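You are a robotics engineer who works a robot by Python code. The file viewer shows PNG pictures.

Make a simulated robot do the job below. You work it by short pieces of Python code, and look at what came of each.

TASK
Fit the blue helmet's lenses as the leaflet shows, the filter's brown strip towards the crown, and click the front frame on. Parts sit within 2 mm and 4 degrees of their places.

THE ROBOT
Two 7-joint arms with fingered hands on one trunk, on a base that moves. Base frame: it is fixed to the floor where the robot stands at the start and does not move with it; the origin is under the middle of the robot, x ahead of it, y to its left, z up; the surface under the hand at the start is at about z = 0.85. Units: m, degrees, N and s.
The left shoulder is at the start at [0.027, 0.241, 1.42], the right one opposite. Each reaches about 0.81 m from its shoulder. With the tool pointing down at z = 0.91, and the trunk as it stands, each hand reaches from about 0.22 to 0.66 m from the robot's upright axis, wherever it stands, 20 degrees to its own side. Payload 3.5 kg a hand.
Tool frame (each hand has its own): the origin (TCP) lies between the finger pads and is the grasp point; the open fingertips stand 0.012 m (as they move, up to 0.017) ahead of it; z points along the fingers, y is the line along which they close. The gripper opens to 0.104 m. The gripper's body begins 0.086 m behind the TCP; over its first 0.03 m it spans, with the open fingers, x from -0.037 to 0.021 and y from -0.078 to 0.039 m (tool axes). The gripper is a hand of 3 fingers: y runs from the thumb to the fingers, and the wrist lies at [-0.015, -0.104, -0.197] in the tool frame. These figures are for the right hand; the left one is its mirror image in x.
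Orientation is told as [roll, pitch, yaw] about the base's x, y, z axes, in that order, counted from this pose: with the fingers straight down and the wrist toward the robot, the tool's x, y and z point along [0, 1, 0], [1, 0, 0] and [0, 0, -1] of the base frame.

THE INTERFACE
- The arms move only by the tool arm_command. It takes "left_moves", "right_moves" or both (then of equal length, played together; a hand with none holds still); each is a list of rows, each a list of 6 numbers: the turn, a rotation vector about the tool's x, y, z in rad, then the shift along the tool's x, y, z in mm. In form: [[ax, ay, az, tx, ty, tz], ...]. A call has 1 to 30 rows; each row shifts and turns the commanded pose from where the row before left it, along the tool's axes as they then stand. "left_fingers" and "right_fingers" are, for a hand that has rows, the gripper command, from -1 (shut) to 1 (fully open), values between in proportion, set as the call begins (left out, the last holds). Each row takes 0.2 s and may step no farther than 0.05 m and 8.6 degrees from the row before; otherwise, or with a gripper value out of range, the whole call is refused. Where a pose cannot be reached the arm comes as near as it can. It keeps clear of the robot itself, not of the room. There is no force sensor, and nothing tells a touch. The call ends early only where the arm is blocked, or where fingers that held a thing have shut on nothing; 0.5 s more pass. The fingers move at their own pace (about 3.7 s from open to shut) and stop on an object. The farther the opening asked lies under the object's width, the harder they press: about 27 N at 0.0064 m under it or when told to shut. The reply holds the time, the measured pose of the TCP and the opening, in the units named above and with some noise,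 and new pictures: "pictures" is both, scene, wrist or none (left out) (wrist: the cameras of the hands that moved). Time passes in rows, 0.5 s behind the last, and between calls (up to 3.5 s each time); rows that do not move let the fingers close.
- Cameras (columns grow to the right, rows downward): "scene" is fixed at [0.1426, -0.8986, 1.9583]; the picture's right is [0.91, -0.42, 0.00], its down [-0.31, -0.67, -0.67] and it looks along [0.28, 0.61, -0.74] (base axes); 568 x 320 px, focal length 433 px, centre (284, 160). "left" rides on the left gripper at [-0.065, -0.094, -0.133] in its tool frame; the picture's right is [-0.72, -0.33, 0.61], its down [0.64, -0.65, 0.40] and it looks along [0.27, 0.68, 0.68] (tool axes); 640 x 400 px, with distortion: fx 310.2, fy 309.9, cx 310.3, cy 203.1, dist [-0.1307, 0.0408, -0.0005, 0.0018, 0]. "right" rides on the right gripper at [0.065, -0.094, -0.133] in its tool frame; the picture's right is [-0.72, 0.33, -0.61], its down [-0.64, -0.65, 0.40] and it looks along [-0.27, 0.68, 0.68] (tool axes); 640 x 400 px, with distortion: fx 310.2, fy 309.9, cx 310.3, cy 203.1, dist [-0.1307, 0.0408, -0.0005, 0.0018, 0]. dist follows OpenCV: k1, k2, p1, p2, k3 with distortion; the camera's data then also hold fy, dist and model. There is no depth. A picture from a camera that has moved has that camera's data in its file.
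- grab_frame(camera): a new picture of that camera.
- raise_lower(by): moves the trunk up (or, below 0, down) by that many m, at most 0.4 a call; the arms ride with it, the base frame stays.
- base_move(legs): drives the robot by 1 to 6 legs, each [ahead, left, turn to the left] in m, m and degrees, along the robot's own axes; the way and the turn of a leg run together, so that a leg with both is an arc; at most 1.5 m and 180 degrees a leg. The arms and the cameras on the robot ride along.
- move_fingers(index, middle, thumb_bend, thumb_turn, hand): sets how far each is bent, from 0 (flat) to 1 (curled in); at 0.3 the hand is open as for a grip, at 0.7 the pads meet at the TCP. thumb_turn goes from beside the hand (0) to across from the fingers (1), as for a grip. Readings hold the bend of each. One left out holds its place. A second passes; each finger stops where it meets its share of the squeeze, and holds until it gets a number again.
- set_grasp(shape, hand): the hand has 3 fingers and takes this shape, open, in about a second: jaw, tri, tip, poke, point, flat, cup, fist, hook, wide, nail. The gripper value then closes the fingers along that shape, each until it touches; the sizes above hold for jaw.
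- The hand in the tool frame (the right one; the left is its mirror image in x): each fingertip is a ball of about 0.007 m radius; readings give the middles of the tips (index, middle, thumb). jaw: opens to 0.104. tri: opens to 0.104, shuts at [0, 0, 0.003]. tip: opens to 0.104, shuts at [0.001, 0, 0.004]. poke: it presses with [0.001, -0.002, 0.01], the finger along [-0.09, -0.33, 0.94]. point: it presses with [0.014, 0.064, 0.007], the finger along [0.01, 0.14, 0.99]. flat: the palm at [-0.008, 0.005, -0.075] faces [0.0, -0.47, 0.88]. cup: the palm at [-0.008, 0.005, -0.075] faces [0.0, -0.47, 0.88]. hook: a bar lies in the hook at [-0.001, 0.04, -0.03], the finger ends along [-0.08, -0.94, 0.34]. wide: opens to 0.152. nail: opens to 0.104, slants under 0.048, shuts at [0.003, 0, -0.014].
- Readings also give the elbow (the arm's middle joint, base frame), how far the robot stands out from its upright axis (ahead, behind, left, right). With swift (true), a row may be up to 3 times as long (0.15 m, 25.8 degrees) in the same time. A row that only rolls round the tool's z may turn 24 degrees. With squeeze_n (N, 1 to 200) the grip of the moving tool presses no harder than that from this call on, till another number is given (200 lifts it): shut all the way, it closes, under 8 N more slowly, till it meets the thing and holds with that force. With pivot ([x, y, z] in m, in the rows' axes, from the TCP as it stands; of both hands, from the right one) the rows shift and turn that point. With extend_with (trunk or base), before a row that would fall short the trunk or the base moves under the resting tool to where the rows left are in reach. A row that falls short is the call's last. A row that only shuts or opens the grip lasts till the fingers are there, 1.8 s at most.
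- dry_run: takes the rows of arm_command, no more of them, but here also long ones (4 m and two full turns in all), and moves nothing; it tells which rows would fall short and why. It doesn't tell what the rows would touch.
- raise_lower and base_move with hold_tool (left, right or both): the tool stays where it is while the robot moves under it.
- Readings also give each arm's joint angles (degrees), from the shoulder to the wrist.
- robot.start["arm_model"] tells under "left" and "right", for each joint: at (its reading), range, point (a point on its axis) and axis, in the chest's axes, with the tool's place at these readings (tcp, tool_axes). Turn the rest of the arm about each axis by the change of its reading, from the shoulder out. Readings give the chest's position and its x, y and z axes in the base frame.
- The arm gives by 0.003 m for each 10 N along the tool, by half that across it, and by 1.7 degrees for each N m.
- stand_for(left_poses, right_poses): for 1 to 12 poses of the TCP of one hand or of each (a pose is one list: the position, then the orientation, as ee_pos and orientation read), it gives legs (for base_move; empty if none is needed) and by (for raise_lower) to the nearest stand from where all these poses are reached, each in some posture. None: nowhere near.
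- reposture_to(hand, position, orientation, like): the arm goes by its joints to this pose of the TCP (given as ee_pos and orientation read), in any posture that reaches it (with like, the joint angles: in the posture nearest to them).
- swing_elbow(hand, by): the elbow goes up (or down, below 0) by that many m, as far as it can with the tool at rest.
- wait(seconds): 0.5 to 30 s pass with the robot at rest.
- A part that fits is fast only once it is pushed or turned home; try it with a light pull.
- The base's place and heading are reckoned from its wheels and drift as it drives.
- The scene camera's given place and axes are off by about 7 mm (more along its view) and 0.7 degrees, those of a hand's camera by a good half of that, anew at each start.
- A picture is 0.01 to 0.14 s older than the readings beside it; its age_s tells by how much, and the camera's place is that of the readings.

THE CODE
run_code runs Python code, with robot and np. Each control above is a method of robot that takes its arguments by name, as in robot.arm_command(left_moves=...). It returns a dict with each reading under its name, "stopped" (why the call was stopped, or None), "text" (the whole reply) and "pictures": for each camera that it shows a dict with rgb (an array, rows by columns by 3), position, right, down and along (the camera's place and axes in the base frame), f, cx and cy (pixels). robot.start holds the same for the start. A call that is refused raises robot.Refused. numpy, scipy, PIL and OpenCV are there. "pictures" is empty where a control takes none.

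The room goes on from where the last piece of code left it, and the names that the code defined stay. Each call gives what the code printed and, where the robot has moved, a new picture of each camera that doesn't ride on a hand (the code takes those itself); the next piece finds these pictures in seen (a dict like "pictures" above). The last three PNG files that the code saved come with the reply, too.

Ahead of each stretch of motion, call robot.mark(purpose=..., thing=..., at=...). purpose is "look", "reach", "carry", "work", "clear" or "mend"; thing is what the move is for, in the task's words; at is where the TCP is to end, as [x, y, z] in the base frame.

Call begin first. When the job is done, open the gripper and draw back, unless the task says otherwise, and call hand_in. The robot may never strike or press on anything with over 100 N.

Request:
begin()

```text
The code runs in /workdir/runs/start0.
time: 0.0
left_ee_pos: [0.3885, 0.1302, 1.1677]
left_orientation: [-0.1, 0.0, 0.0]
left_grip_width: 0.1038
left_shape: jaw
left_bend: [0.3, 0.3, 0.3, 0.97]
left_fingertips: [[-0.0065, 0.0582, 0.0026], [0.0105, 0.0585, 0.0042], [-0.0002, -0.0588, 0.0019]]
left_joint angles: [17.9, -0.7, -22.2, 134.0, -9.0, -115.2, 16.9]
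left_elbow: [0.1399, 0.2259, 1.137]
right_ee_pos: [0.4977, -0.2708, 1.1333]
right_orientation: [0.1, 0.1, 0.0]
right_grip_width: 0.1036
right_shape: jaw
right_bend: [0.3, 0.3, 0.3, 0.97]
right_fingertips: [[0.006, 0.0576, 0.0034], [-0.0113, 0.059, 0.0044], [0.0002, -0.0593, 0.0019]]
right_joint angles: [25.9, 24.2, -10.5, 110.1, 20.9, -92.4, 17.3]
right_elbow: [0.1709, -0.3606, 1.178]
trunk travel left (down, up): [-0.515, 0.239]
robot x, y, heading: [-0.0005, 0.0022, 0.4]
stands out: [0.573, 0.24, 0.298, 0.427]
chest position: [0.0075, -0.0001, 1.4205]
chest axes: [[0.9998, 0.0, -0.019], [0.0, 1.0, 0.0], [0.019, 0.0, 0.9998]]
at 0 s; pictures: scene
```

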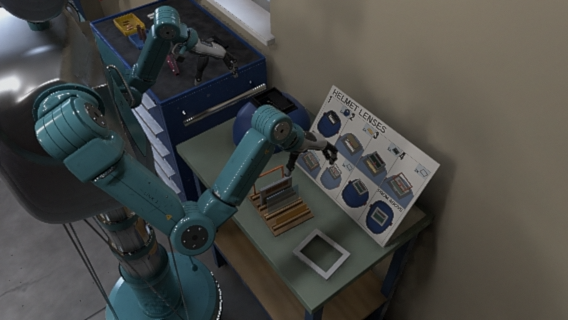

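```python
from PIL import Image
import cv2, json
print({k:(v if k not in('pictures','text') else '') for k,v in robot.start.items()})
def save(p,name,s=1):
    im=Image.fromarray(p['rgb'] if isinstance(p,dict) else p)
    if s!=1: im=im.resize((int(im.width*s),int(im.height*s)),Image.LANCZOS)
    im.save(name)
P0={}
for c in ['scene','left','right']:
    r=robot.grab_frame(camera=c)
    P0[c]=r['pictures'][c]
    print({k:v for k,v in P0[c].items() if k!='rgb'})
    save(P0[c],c+'0.png',3 if c=='scene' else 2)
```

```text
{'stopped': None, 'text': '', 'time': 0.0, 'left_ee_pos': [0.3885, 0.1302, 1.1677], 'left_orientation': [-0.1, 0.0, 0.0], 'left_grip_width': 0.1038, 'left_shape': 'jaw', 'left_bend': [0.3, 0.3, 0.3, 0.97], 'left_fingertips': [[-0.0065, 0.0582, 0.0026], [0.0105, 0.0585, 0.0042], [-0.0002, -0.0588, 0.0019]], 'left_joint angles': [17.9, -0.7, -22.2, 134.0, -9.0, -115.2, 16.9], 'left_elbow': [0.1399, 0.2259, 1.137], 'right_ee_pos': [0.4977, -0.2708, 1.1333], 'right_orientation': [0.1, 0.1, 0.0], 'right_grip_width': 0.1036, 'right_shape': 'jaw', 'right_bend': [0.3, 0.3, 0.3, 0.97], 'right_fingertips': [[0.006, 0.0576, 0.0034], [-0.0113, 0.059, 0.0044], [0.0002, -0.0593, 0.0019]], 'right_joint angles': [25.9, 24.2, -10.5, 110.1, 20.9, -92.4, 17.3], 'right_elbow': [0.1709, -0.3606, 1.178], 'trunk travel left (down, up)': [-0.515, 0.239], 'robot x, y, heading': [-0.0005, 0.0022, 0.4], 'stands out': [0.573, 0.24, 0.298, 0.427], 'chest position': [0.0075, -0.0001, 1.4205], 'chest axes': [[0.9998, 0.0, -0.019], [0.0, 1.0, 0.0], [0.019, 0.0, 0.9998]], 'pictures': '', 'arm_model': {'left': {'at': [17.87, -0.71, -22.24, 134.01, -9.0, -115.15, 16.94], 'range': [[-66.0, 170.0], [-23.0, 147.0], [-147.0, 147.0], [2.0, 144.0], [-164.0, 164.0], [-115.0, 115.0], [-172.0, 172.0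]], 'point': [[0.02, 0.1735, 0.0], [0.02, 0.2405, 0.0], [0.0478, 0.2394, -0.0861], [0.1378, 0.2259, -0.2787], [0.199, 0.1946, -0.2153], [0.2784, 0.1447, -0.0508], [0.3124, 0.1447, -0.0941]], 'axis': [[0.0, -1.0, 0.0], [0.9518, 0.0, 0.3068], [-0.3068, 0.0123, 0.9517], [-0.3638, -0.9255, -0.1053], [-0.4194, 0.2637, -0.8687], [-0.2293, -0.9566, -0.1797], [-0.6168, 0.0, 0.7871]], 'slides': [False, False, False, False, False, False, False], 'tcp': [0.3866, 0.1296, -0.2461], 'tool_axes': [[-0.0001, 1.0, 0.0], [0.9998, 0.0001, 0.019], [0.019, 0.0, -0.9998]]}, 'right': {'at': [25.85, 24.23, -10.5, 110.14, 20.86, -92.44, 17.28], 'range': [[-66.0, 170.0], [-23.0, 147.0], [-147.0, 147.0], [2.0, 144.0], [-164.0, 164.0], [-115.0, 115.0], [-172.0, 172.0]], 'point': [[0.02, -0.1735, 0.0], [0.02, -0.2405, 0.0], [0.056, -0.2777, -0.0743], [0.1663, -0.3595, -0.2371], [0.2506, -0.3424, -0.2003], [0.3878, -0.2862, -0.0825], [0.4217, -0.2862, -0.1258]], 'axis': [[0.0, -1.0, 0.0], [-0.8999, 0.0, -0.436], [0.3976, -0.4103, -0.8207], [-0.012, -0.8967, 0.4425], [0.7244, 0.2973, 0.622], [0.2342, -0.9547, 0.1835], [0.6169, 0.0, -0.7871]], 'slides': [False, False, False, False, False, False, False], 'tcp': [0.4959, -0.2711, -0.2778], 'tool_axes': [[-0.0004, 1.0, -0.0003], [0.9998, 0.0004, 0.019], [0.019, -0.0003, -0.9998]]}}}
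{'position': array([ 0.1426, -0.8986,  1.9583]), 'right': array([ 0.9082, -0.4186,  0.    ]), 'down': array([-0.3091, -0.6707, -0.6743]), 'along': array([ 0.2823,  0.6123, -0.7385]), 'f': 432.7, 'cx': 284.0, 'cy': 160.0, 'age_s': 0.076}
{'position': array([0.2961, 0.0642, 1.2999]), 'right': array([-0.3253, -0.7207, -0.6122]), 'down': array([-0.6534,  0.6394, -0.4054]), 'along': array([ 0.6835,  0.2681, -0.6789]), 'f': 310.2, 'cx': 310.3, 'cy': 203.1, 'fy': 309.9, 'dist': array([-0.1307,  0.0408, -0.0005,  0.0018,  0.    ]), 'model': 'radial', 'age_s': 0.043}
{'position': array([ 0.4017, -0.2073,  1.266 ]), 'right': array([ 0.3278, -0.7176,  0.6144]), 'down': array([-0.6512, -0.6428, -0.4035]), 'along': array([ 0.6846, -0.2679, -0.678 ]), 'f': 310.2, 'cx': 310.3, 'cy': 203.1, 'fy': 309.9, 'dist': array([-0.1307,  0.0408, -0.0005,  0.0018,  0.    ]), 'model': 'radial', 'age_s': 0.046}
at 0 s; pictures: scene0.png, left0.png, right0.png
```

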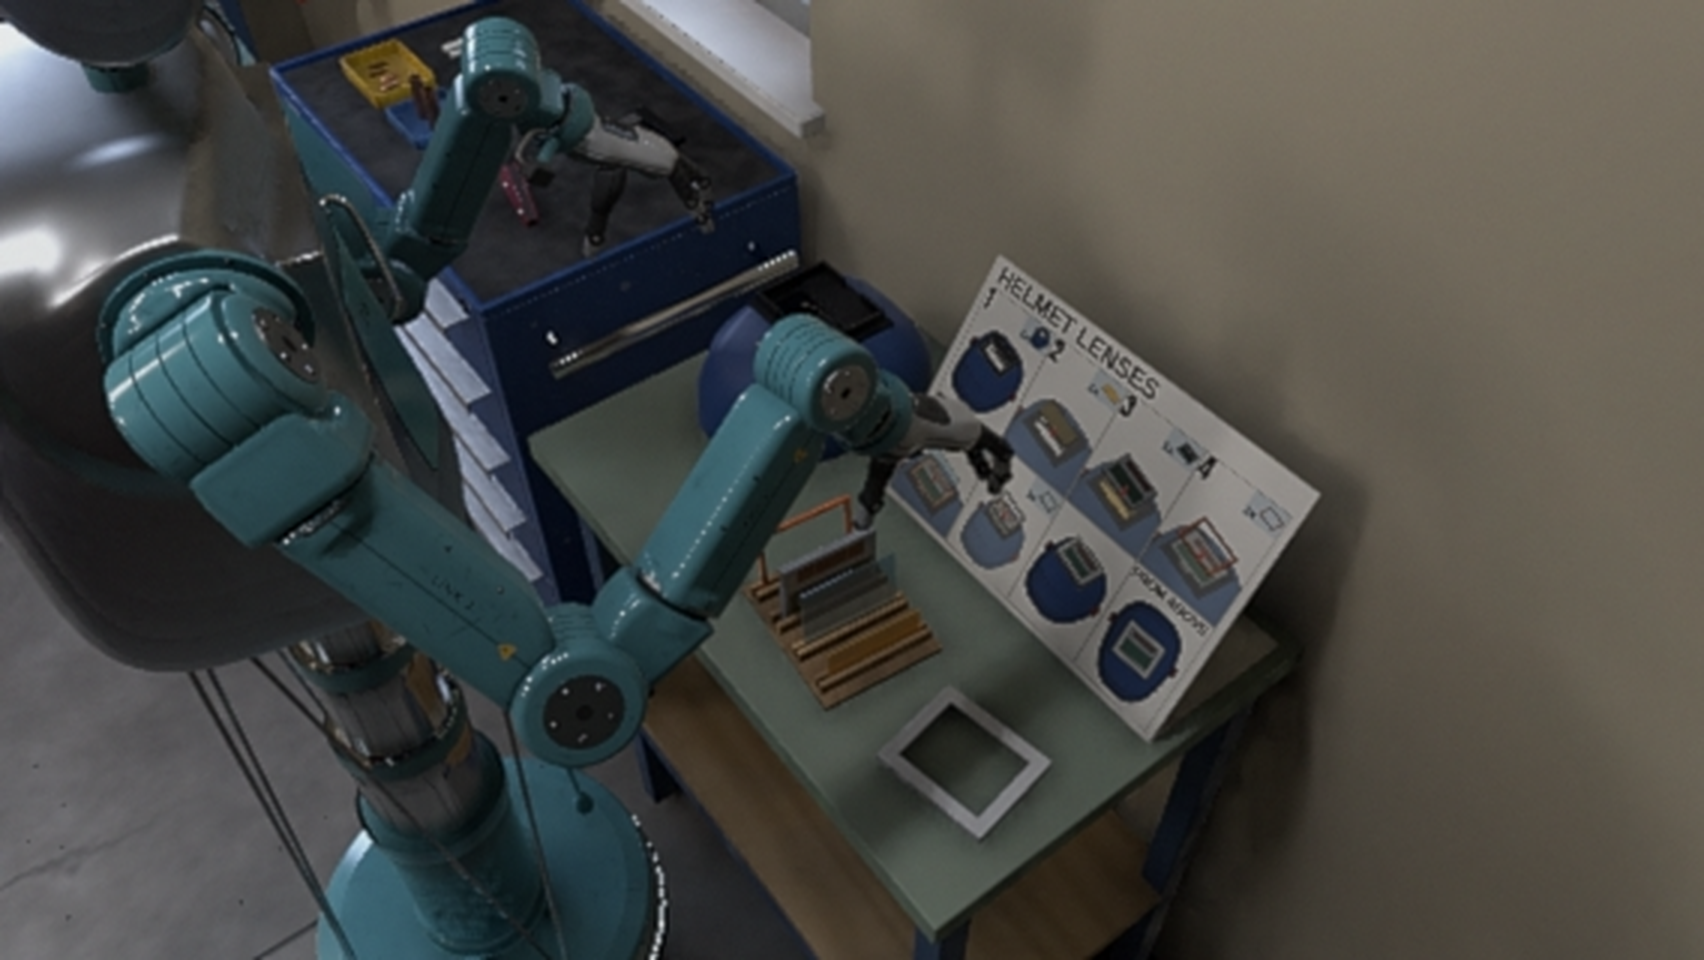

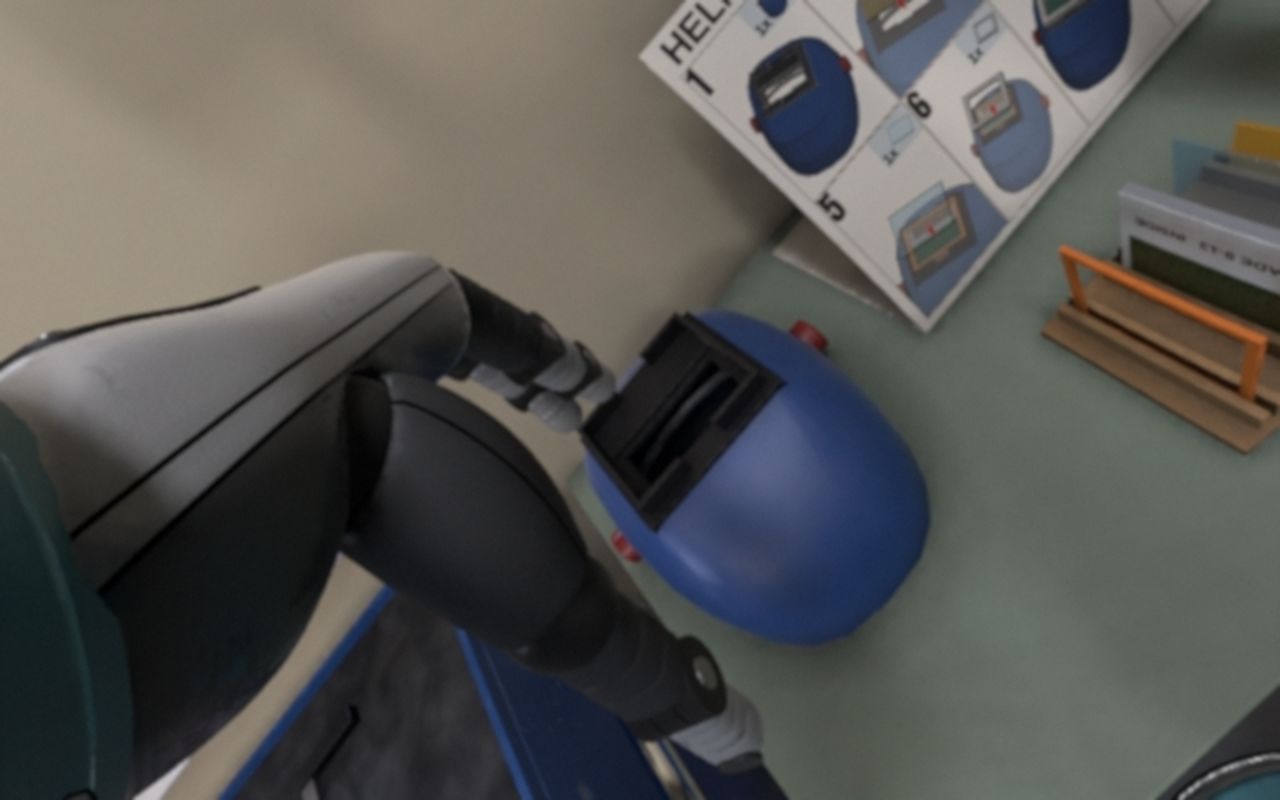

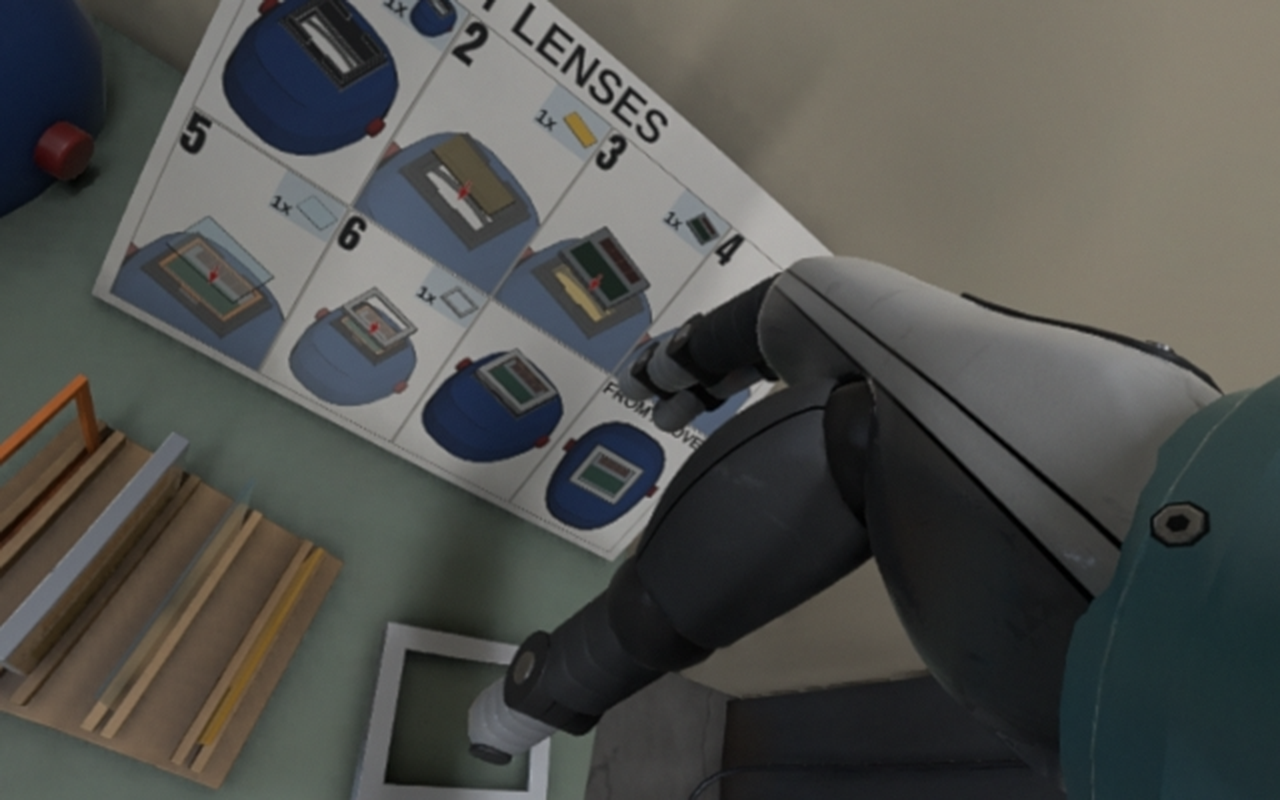

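```python
def grab(c,n=6):
    acc=None
    for i in range(n):
        p=robot.grab_frame(camera=c)['pictures'][c]
        acc=p['rgb'].astype(np.float32) if acc is None else acc+p['rgb']
    p=dict(p); p['rgbf']=acc/n; p['rgb']=np.clip(acc/n+.5,0,255).astype(np.uint8)
    return p
def crop(p,box,s,name,gamma=1.0,gain=1.0):
    a=p['rgbf'] if 'rgbf' in p else p['rgb'].astype(np.float32)
    x0,y0,x1,y1=box
    a=a[y0:y1,x0:x1]
    a=cv2.resize(a,None,fx=s,fy=s,interpolation=cv2.INTER_CUBIC)
    a=255*np.clip(gain*a/255,0,1)**gamma
    Image.fromarray(a.astype(np.uint8)).save(name)
for c in ['scene','left','right']:
    P0[c]=grab(c,10)
r=robot.grab_frame(camera='scene'); print(r['text'])
crop(P0['scene'],(280,75,450,255),6,'a.png',0.8)
crop(P0['right'],(30,0,380,290),4,'b.png',0.8)
crop(P0['left'],(270,130,480,330),5,'c.png',0.55)
```

```text
taken
at 0 s; pictures: a.png, b.png, c.png
```

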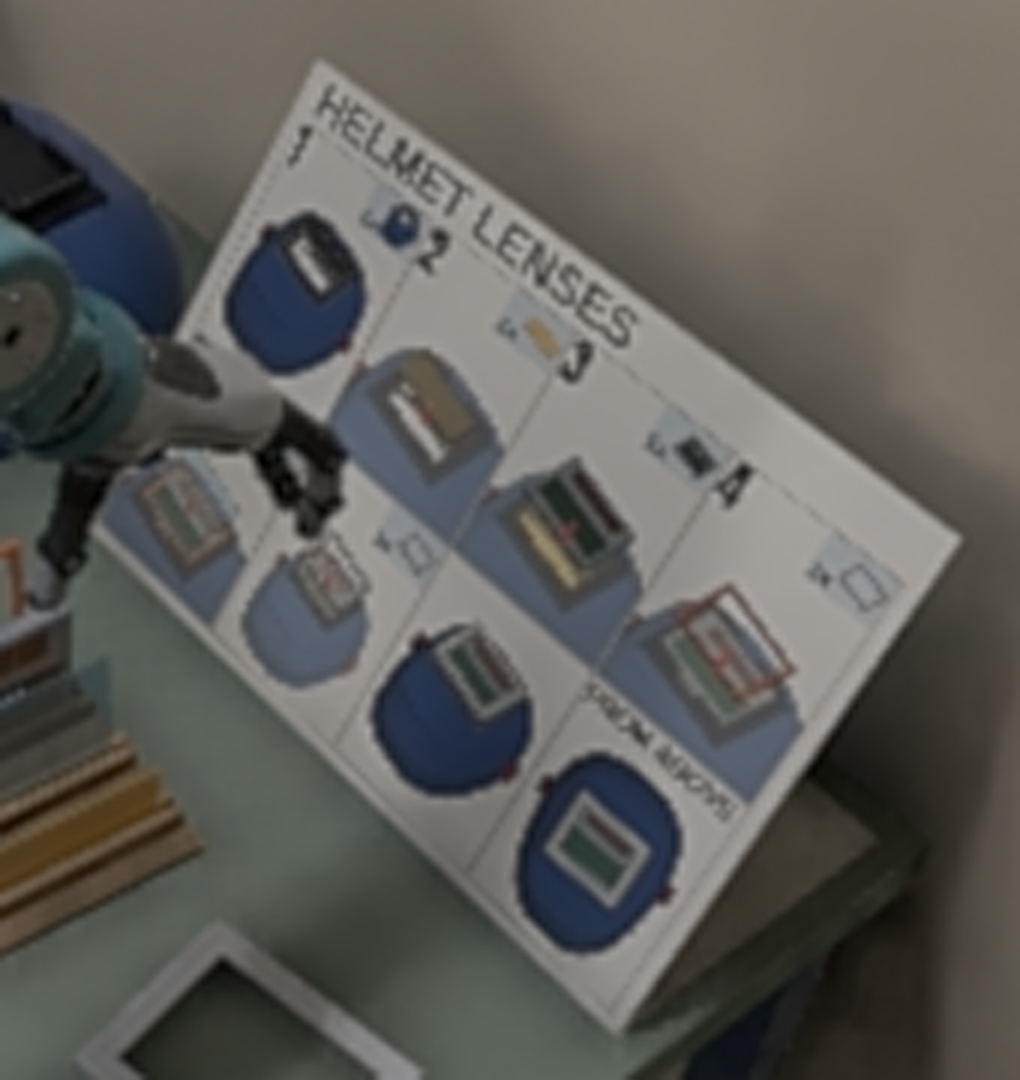

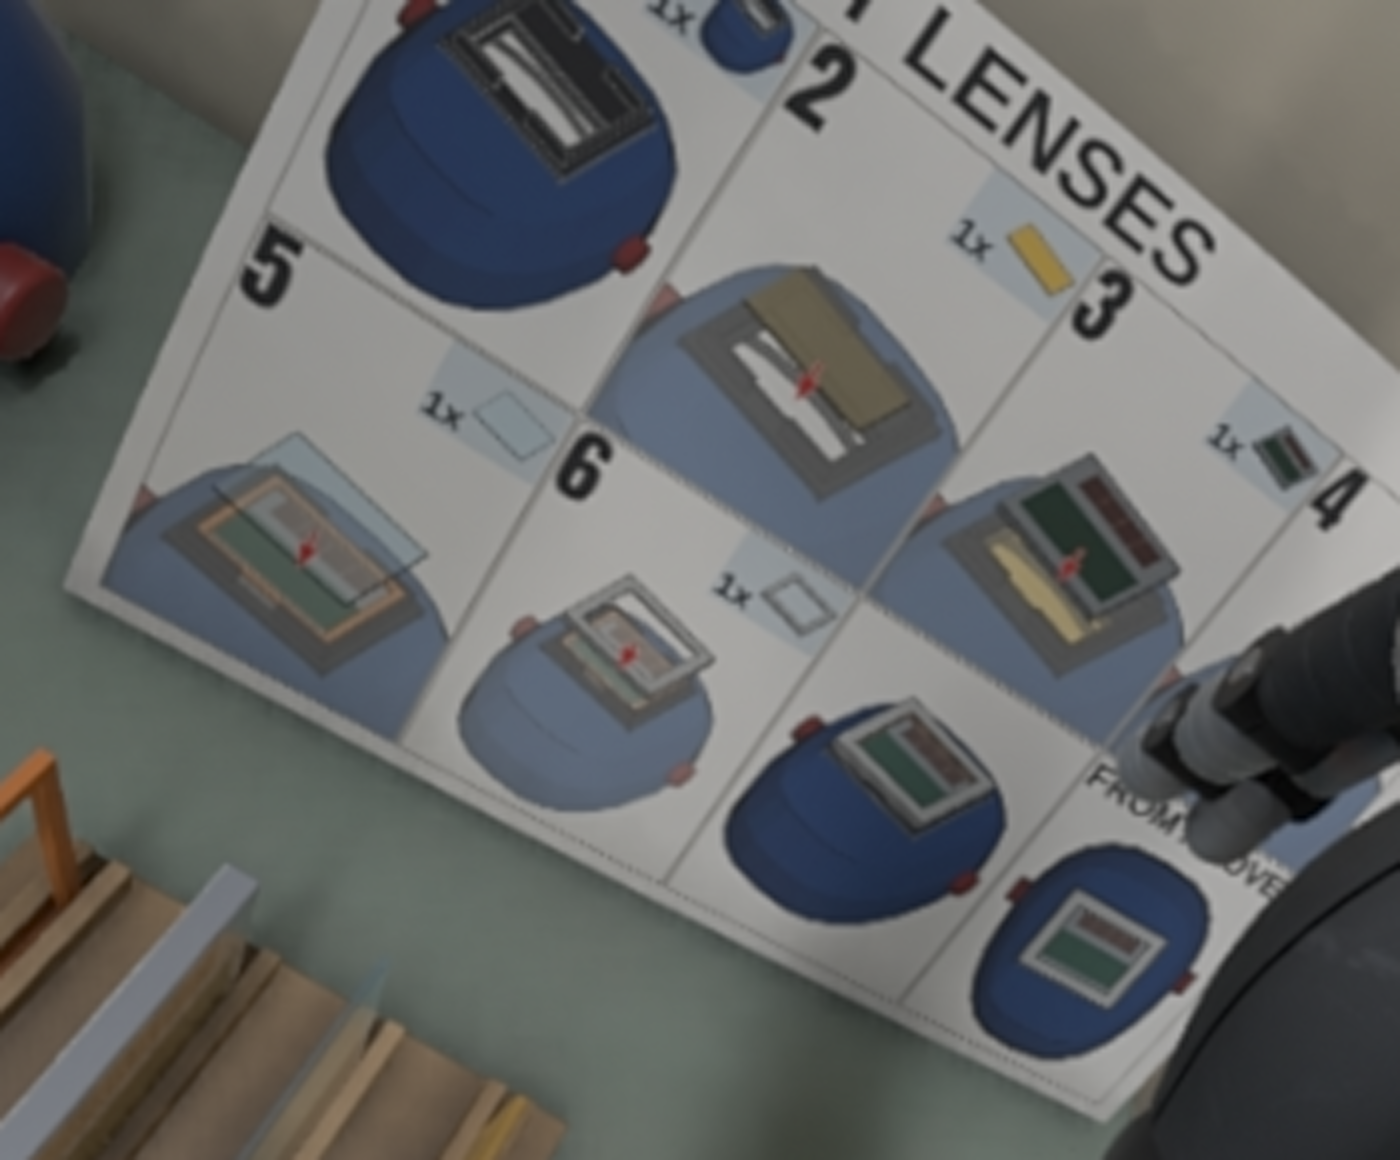

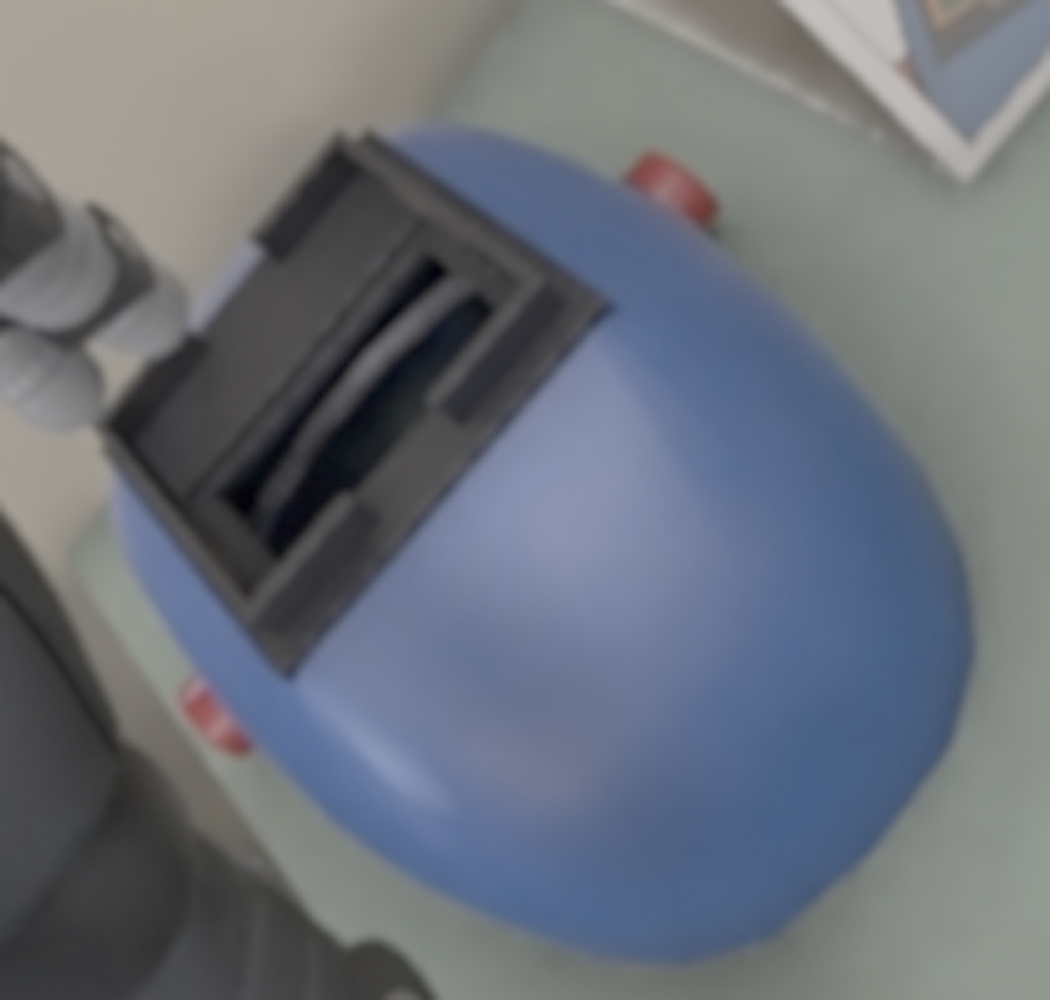

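```python
crop(P0['scene'],(235,150,365,290),8,'a.png',0.7)
crop(P0['right'],(0,170,300,400),5,'b.png',0.7)
crop(P0['left'],(500,40,640,240),6,'c.png',0.7)
```

```text
at 0 s; pictures: a.png, b.png, c.png
```

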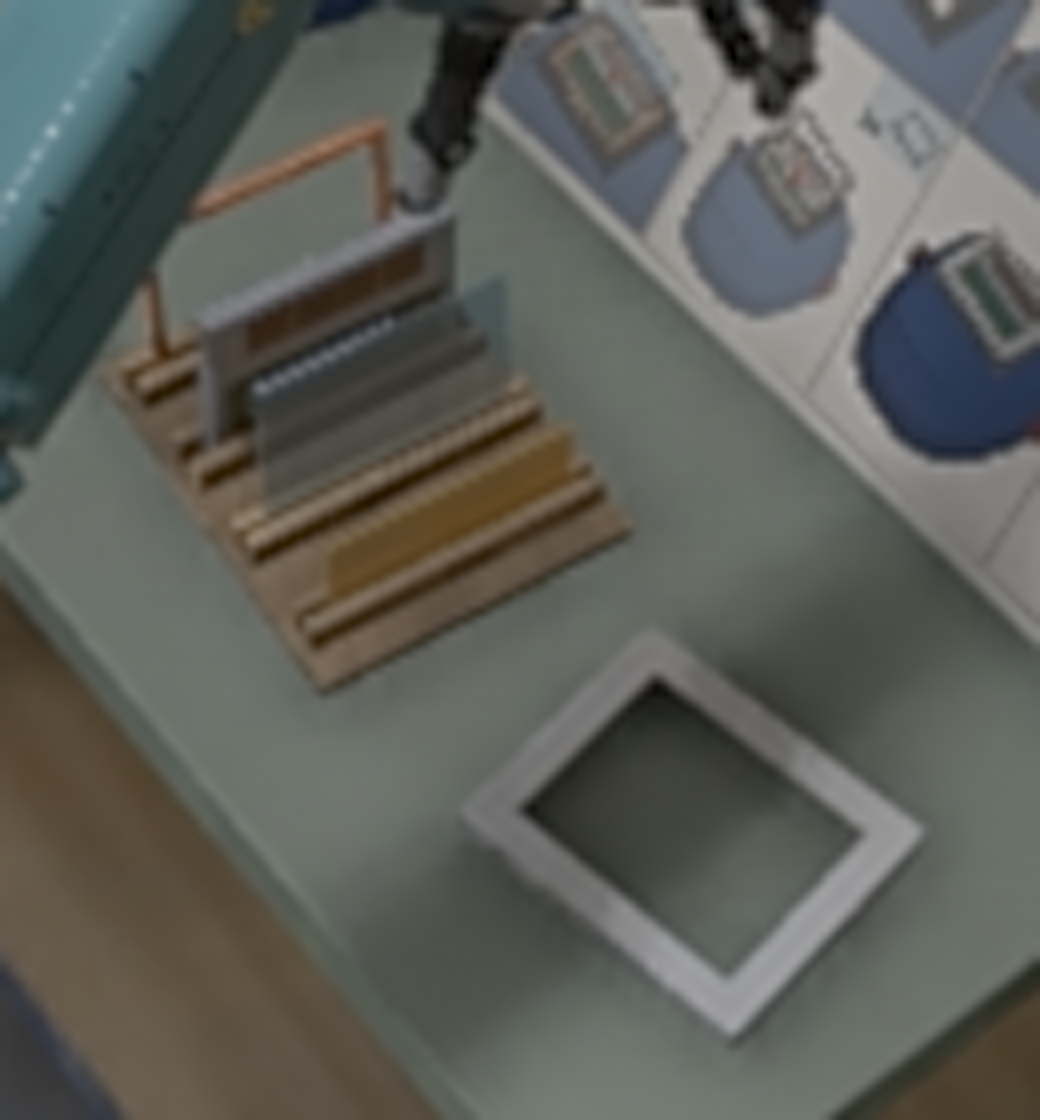

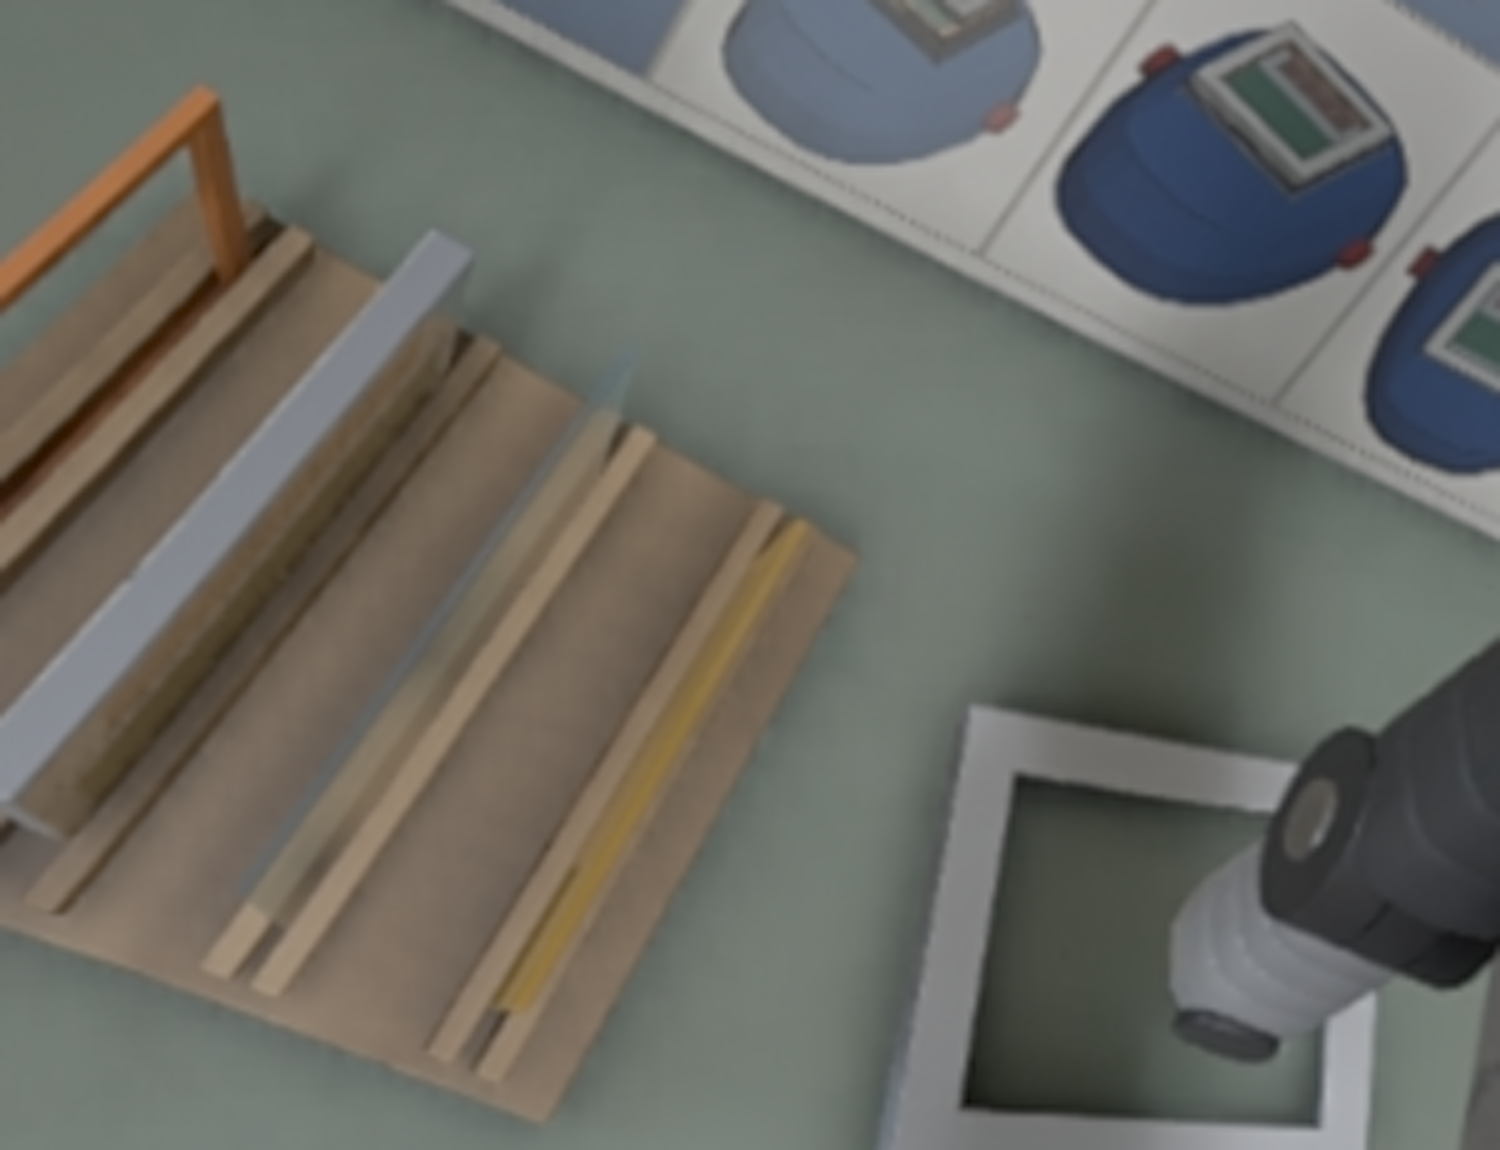

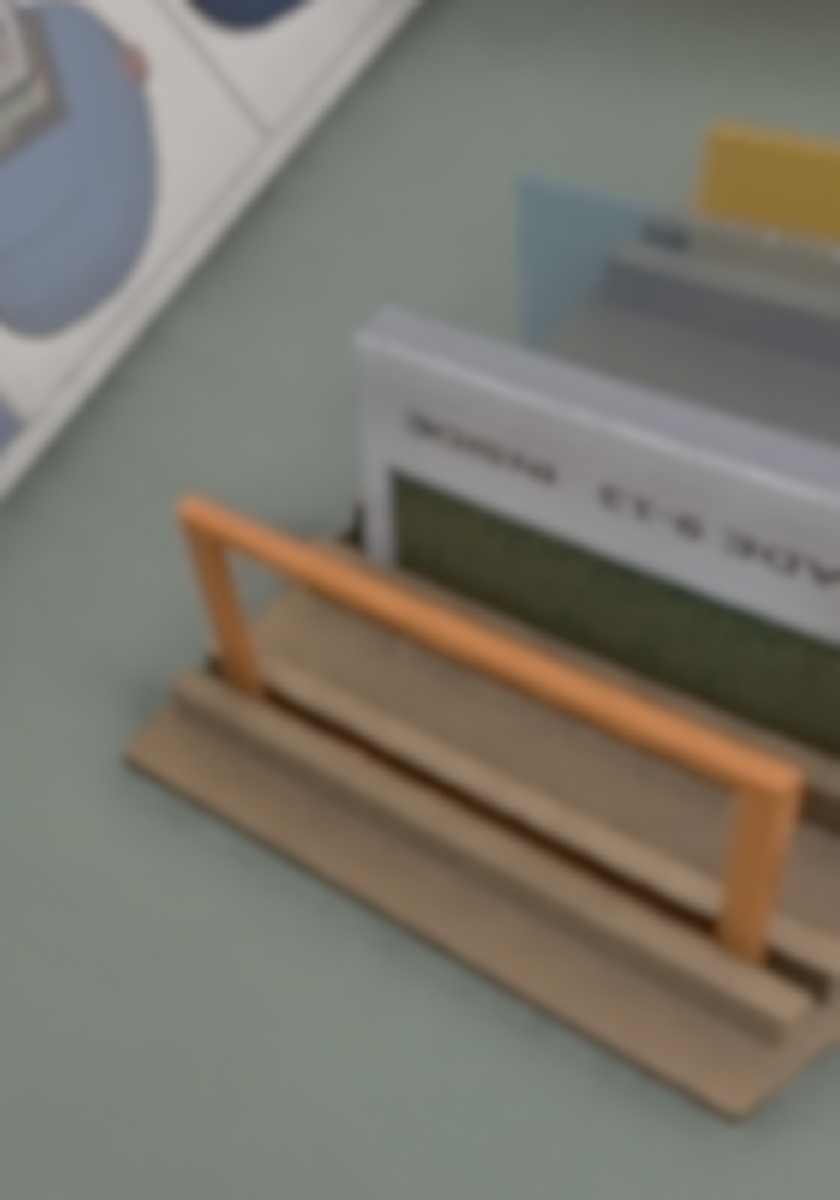

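```python
from scipy.spatial.transform import Rotation as Rot
from scipy.optimize import least_squares
np.set_printoptions(precision=4,suppress=True,linewidth=160)
def camR(p): return np.array([p['right'],p['down'],p['along']],float).T
def K(p): return np.array([[p['f'],0,p['cx']],[0,p.get('fy',p['f']),p['cy']],[0,0,1.]])
def D(p): return np.array(p.get('dist',np.zeros(5)),float)
def ray(p,uv):
    n=cv2.undistortPointsIter(np.array(uv,float).reshape(-1,1,2),K(p),D(p),None,None,(cv2.TERM_CRITERIA_COUNT|cv2.TERM_CRITERIA_EPS,50,1e-9)).reshape(2)
    d=camR(p)@np.array([n[0],n[1],1]); return np.array(p['position'],float),d/np.linalg.norm(d)
def proj(p,X):
    X=np.array(X,float); one=X.ndim==1; X=X.reshape(-1,3)
    c=(X-p['position'])@camR(p); x=c[:,0]/c[:,2]; y=c[:,1]/c[:,2]
    k1,k2,p1,p2,k3=D(p); r2=x*x+y*y; f=1+k1*r2+k2*r2**2+k3*r2**3
    xd=x*f+2*p1*x*y+p2*(r2+2*x*x); yd=y*f+p1*(r2+2*y*y)+2*p2*x*y
    o=np.stack([p['f']*xd+p['cx'],p.get('fy',p['f'])*yd+p['cy']],1)
    return o[0] if one else o
def onz(p,uv,z):
    o,d=ray(p,uv); return o+d*(z-o[2])/d[2]
def tri(obs):
    A=np.zeros((3,3));b=np.zeros(3);rs=[]
    for p,uv in obs:
        o,d=ray(p,uv);M=np.eye(3)-np.outer(d,d);A+=M;b+=M@o;rs.append((o,M))
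    X=np.linalg.solve(A,b); return X,[round(float(np.linalg.norm(M@(X-o)))*1000,1) for o,M in rs]
S,L,R_=P0['scene'],P0['left'],P0['right']
s=lambda u,v:(S,(235+u/8,150+v/8)); rr=lambda u,v:(R_,(u/5,170+v/5)); l=lambda u,v:(L,(500+u/6,40+v/6))
try:
  for n,o in {'gasket far top':[s(381,122),rr(208,90),l(187,497)],
  'filter far top (-y)':[s(456,210),rr(473,254),l(388,305)],
  'filter far top (+y)':[rr(436,229),l(357,335)],
  'filter near top(-y)':[s(207,330),rr(8,805)],
  'clear far top':[s(506,276),rr(633,347),l(516,176)],
  'clear near top':[s(251,390),rr(238,893)],
  'yellow far top':[s(571,427),rr(803,521),l(711,123)],
  'yellow near top':[s(326,552),rr(520,1012)],
  'rack far -y':[s(633,528),rr(858,555)],
  'rack near -y':[s(326,690),rr(543,1122)],
  'frame c1':[s(652,627),rr(971,704)],
  'frame in1':[s(657,678),rr(1016,773)],
  'frame in2':[s(521,810),rr(961,1108)],
  'rack near +y':[s(103,371),l(737,1117)],
  }.items(): print(n,*tri(o))
except Exception as e:
  print(e)
```

```text
gasket far top [ 0.5067 -0.0904  0.9544] [7.0, 4.5, 3.6]
filter far top (-y) [ 0.5129 -0.1425  0.9536] [8.0, 4.7, 4.6]
filter far top (+y) [ 0.512  -0.1368  0.9453] [0.1, 0.1]
filter near top(-y) [ 0.4062 -0.163   0.9715] [1.6, 1.6]
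clear far top [ 0.5179 -0.1762  0.9512] [6.8, 3.7, 3.9]
clear near top [ 0.4104 -0.1931  0.9691] [1.8, 1.8]
yellow far top [ 0.5222 -0.2246  0.9147] [6.4, 3.3, 4.1]
yellow near top [ 0.4176 -0.2401  0.9251] [2.3, 2.3]
rack far -y [ 0.5404 -0.2455  0.8707] [4.3, 4.3]
rack near -y [ 0.4063 -0.2619  0.8726] [3.0, 3.0]
frame c1 [ 0.5254 -0.2894  0.8735] [4.3, 4.3]
frame in1 [ 0.5177 -0.3088  0.8718] [3.9, 3.9]
frame in2 [ 0.4474 -0.3377  0.8741] [4.1, 4.1]
rack near +y [ 0.3853 -0.0864  0.8644] [5.4, 5.4]
at 0 s; pictures: none, as the robot has not moved
```

```python
crop(P0['scene'],(235,75,315,135),14,'a.png',0.45)
crop(P0['left'],(282,148,402,272),10,'b.png',0.6,2.2)
crop(P0['right'],(120,0,220,70),12,'c.png',0.7,1.3)
```

```text
at 0 s; pictures: a.png, b.png, c.png
```

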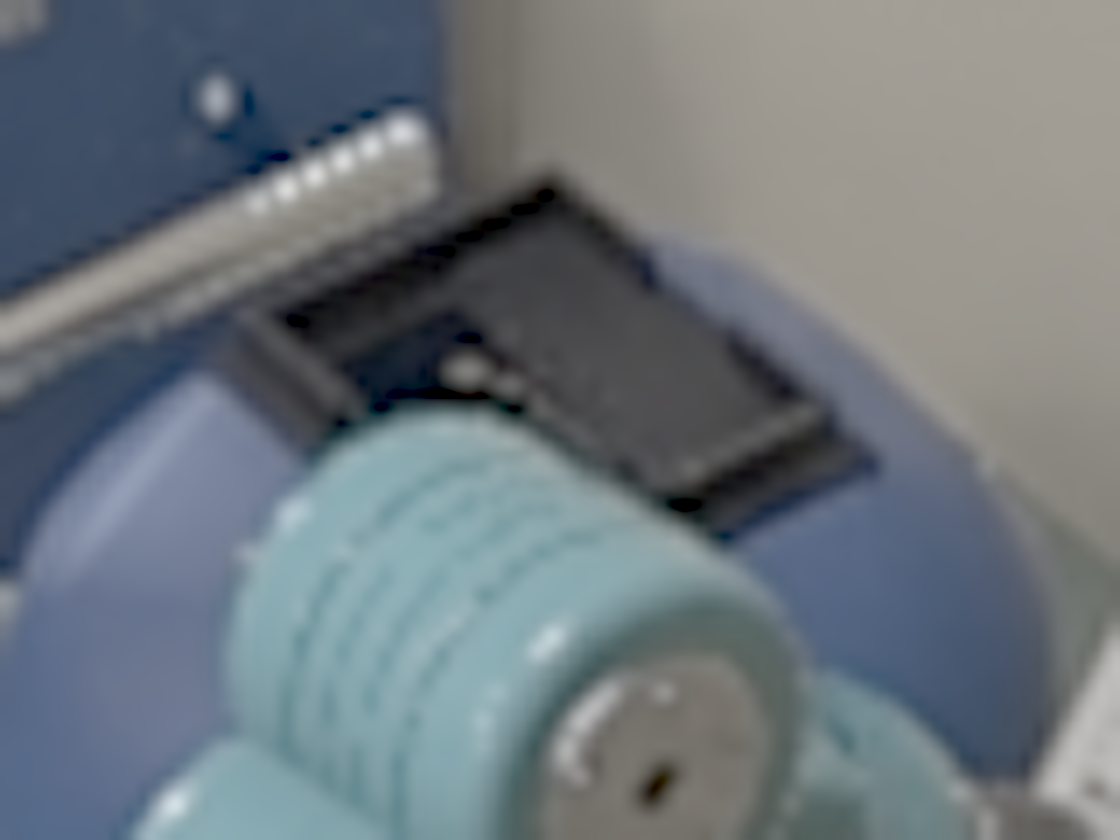

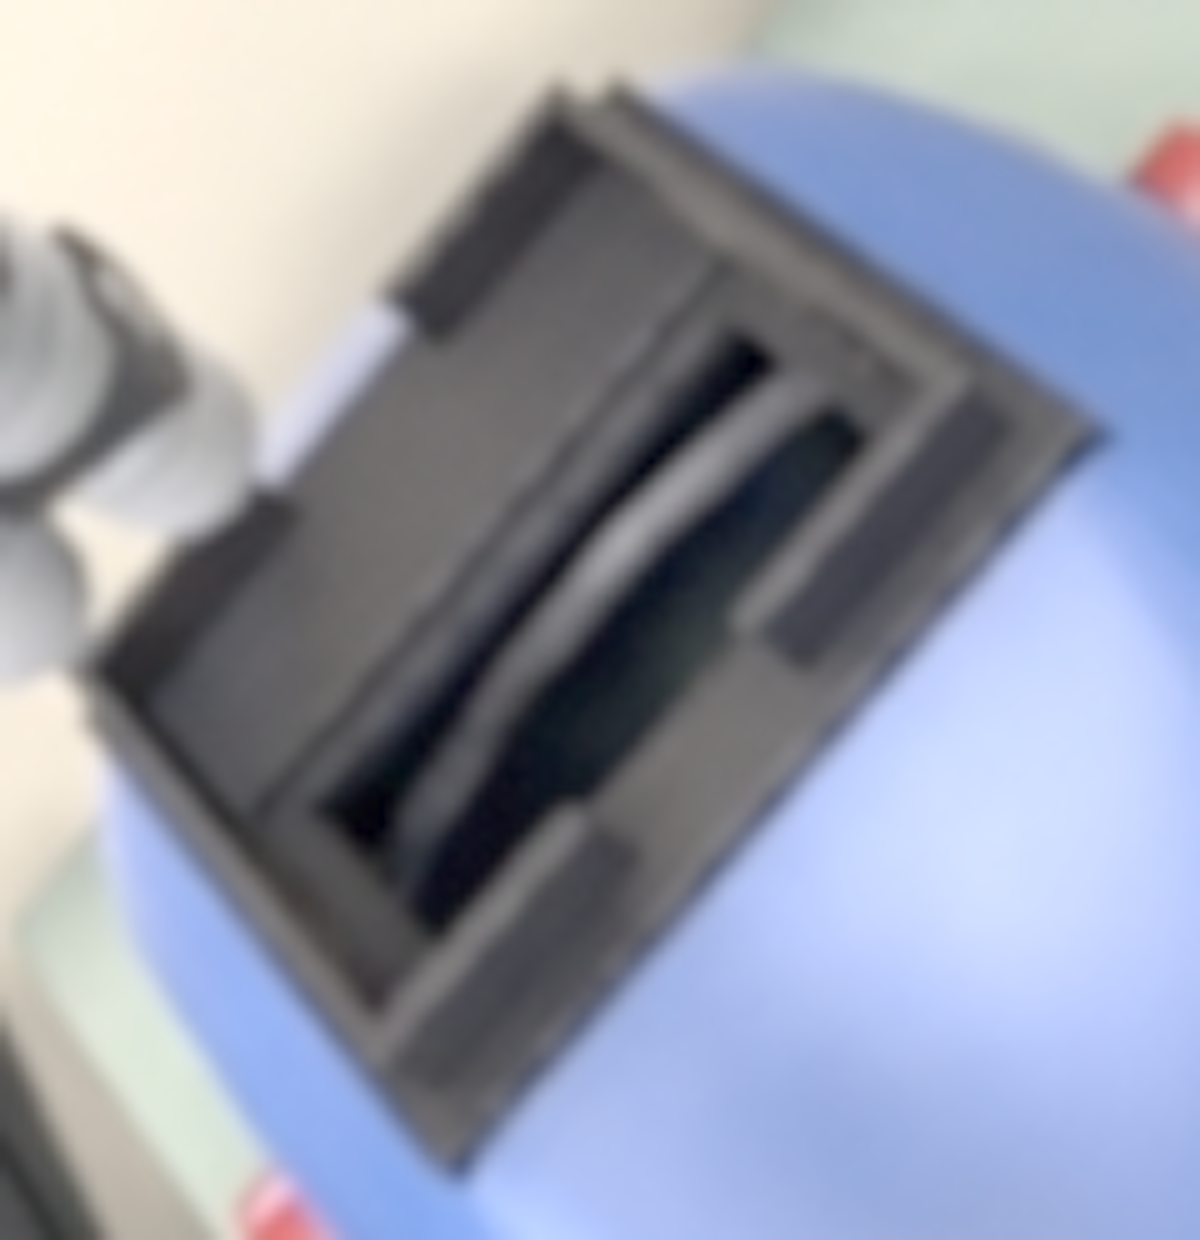

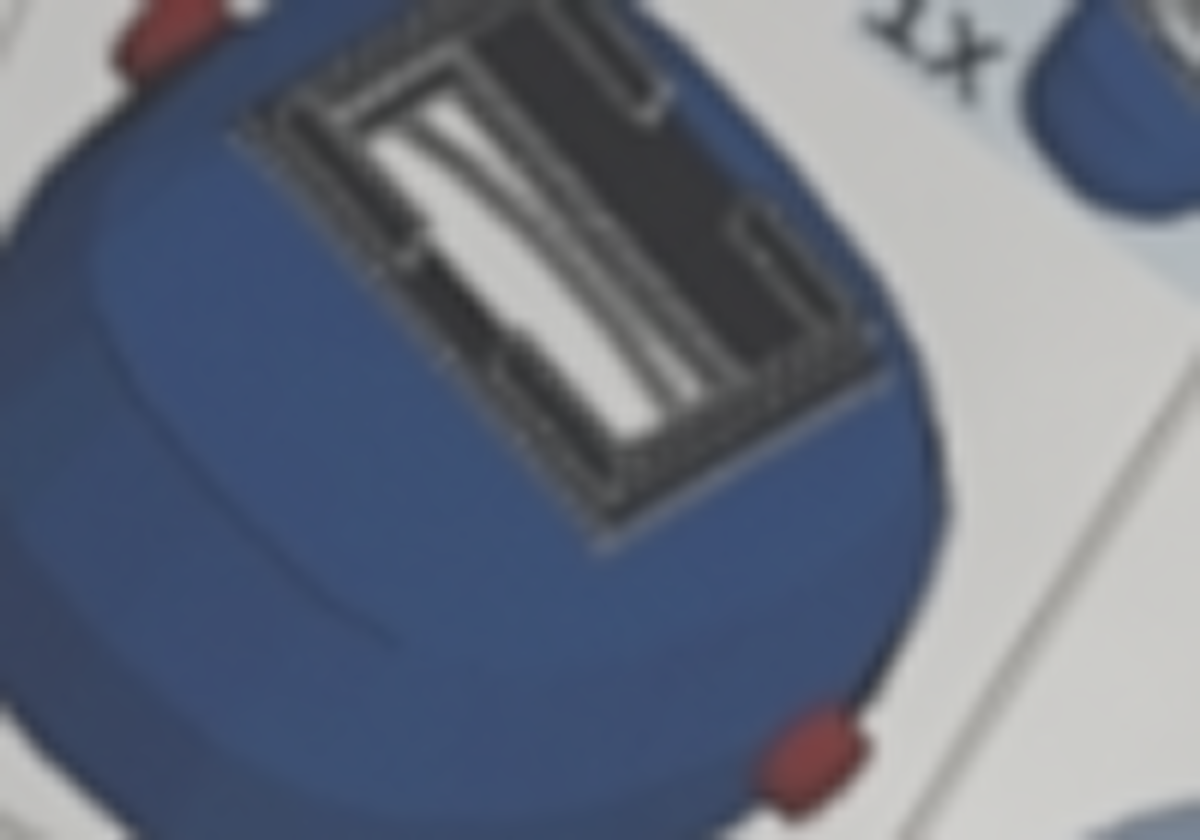

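```python
s2=lambda u,v:(S,(235+u/14,75+v/14)); l2=lambda u,v:(L,(282+u/10,148+v/10))
for n,o in {'wall far left':[s2(552,175),l2(78,668)],'wall far right':[s2(835,408),l2(557,82)],'base far right':[s2(880,460),l2(615,76)],'wall near left':[s2(245,318),l2(380,1062)],'base near left':[s2(210,362),l2(457,1175)]}.items(): print(n,*tri(o))
for z in (1.02,):
  for n,(u,v,dz) in {'wFL':(78,668,.015),'wFR':(557,82,.015),'wNL':(380,1062,.015),'wNR':(975,375,.015),'bFR':(615,76,0),'bNR':(1108,425,0),'bNL':(457,1170,0),'notchN_L':(585,815,.015),'notchN_R':(750,635,.015),'notchN_L0':(640,857,0),'notchN_R0':(800,668,0),'notchF_L0':(300,515,0),'notchF_R0':(437,342,0),'recFL':(250,815,0),'recFR':(715,258,0),'winFL':(315,812,-.002),'winFR':(742,325,-.002)}.items():
    print(n,onz(*l2(u,v),z+dz))
```

```text
wall far left [0.6231 0.2284 0.9921] [5.1, 5.1]
wall far right [0.6481 0.1158 0.9929] [5.3, 5.3]
base far right [0.658  0.1104 0.977 ] [5.3, 5.3]
wall near left [0.53   0.2091 0.992 ] [5.6, 5.6]
base near left [0.5202 0.213  0.9772] [6.9, 6.9]
wFL [0.5718 0.202  1.035 ]
wFR [0.5935 0.1065 1.035 ]
wNL [0.4918 0.1858 1.035 ]
wNR [0.5125 0.0875 1.035 ]
bFR [0.6034 0.1021 1.02  ]
bNR [0.5071 0.0807 1.02  ]
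bNL [0.4841 0.1895 1.02  ]
notchN_L [0.5003 0.1507 1.035 ]
notchN_R [0.5049 0.124  1.035 ]
notchN_L0 [0.5021 0.1522 1.02  ]
notchN_R0 [0.5085 0.1246 1.02  ]
notchF_L0 [0.5809 0.1703 1.02  ]
notchF_R0 [0.5881 0.1418 1.02  ]
recFL [0.546 0.195 1.02 ]
recFR [0.566  0.1054 1.02  ]
winFL [0.541  0.1875 1.018 ]
winFR [0.5563 0.1078 1.018 ]
at 0 s; pictures: none, as the robot has not moved
```

```python
R0=np.array([[0,1,0],[1,0,0],[0,0,-1.]]).T
def Rof(rpy): return Rot.from_euler('xyz',rpy,degrees=True).as_matrix()@R0
def rpyof(R): return Rot.from_matrix(R@R0.T).as_euler('xyz',degrees=True)
def pose(r,h): return np.array(r[h+'_ee_pos'],float),Rof(r[h+'_orientation'])
r=robot.grab_frame(camera='left'); print(r.keys())
def show(p,box,s,name,gamma=0.7,gain=1.0,lines=(),pts=(),circ=()):
    a=p['rgbf'] if 'rgbf' in p else p['rgb'].astype(np.float32)
    x0,y0,x1,y1=box
    a=cv2.resize(a[y0:y1,x0:x1],None,fx=s,fy=s,interpolation=cv2.INTER_CUBIC)
    a=np.ascontiguousarray((255*np.clip(gain*a/255,0,1)**gamma).astype(np.uint8))
    f=lambda X:((proj(p,X)-[x0,y0])*s-0.5)
    for ln in lines:
        X,col=ln; X=np.array(X,float)
        Y=np.concatenate([np.linspace(X[i],X[i+1],12) for i in range(len(X)-1)])
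        cv2.polylines(a,[(f(Y)*16).astype(np.int32)],False,col,1,cv2.LINE_AA,4)
    for X,col in pts:
        cv2.circle(a,tuple(int(v) for v in f(X)*16),40,col,-1,cv2.LINE_AA,4)
    for X,rad,col in circ:
        d=X-p['position']; d/=np.linalg.norm(d); e1=np.cross(d,[0,0,1.]);e1/=np.linalg.norm(e1);e2=np.cross(d,e1)
        t=np.linspace(0,2*np.pi,40); Y=X+rad*(np.outer(np.cos(t),e1)+np.outer(np.sin(t),e2))
        cv2.polylines(a,[(f(Y)*16).astype(np.int32)],False,col,1,cv2.LINE_AA,4)
    Image.fromarray(a).save(name)
for h,box in (('left',(160,110,420,400)),('right',(210,110,470,400))):
    t,R=pose(robot.start,h)
    show(P0[h],box,4,h+'.png',circ=[(t+R@np.array(x),0.007,(255,0,0)) for x in robot.start[h+'_fingertips']])
```

```text
dict_keys(['stopped', 'text', 'taken', 'pictures'])
at 0 s; pictures: left.png, right.png
```

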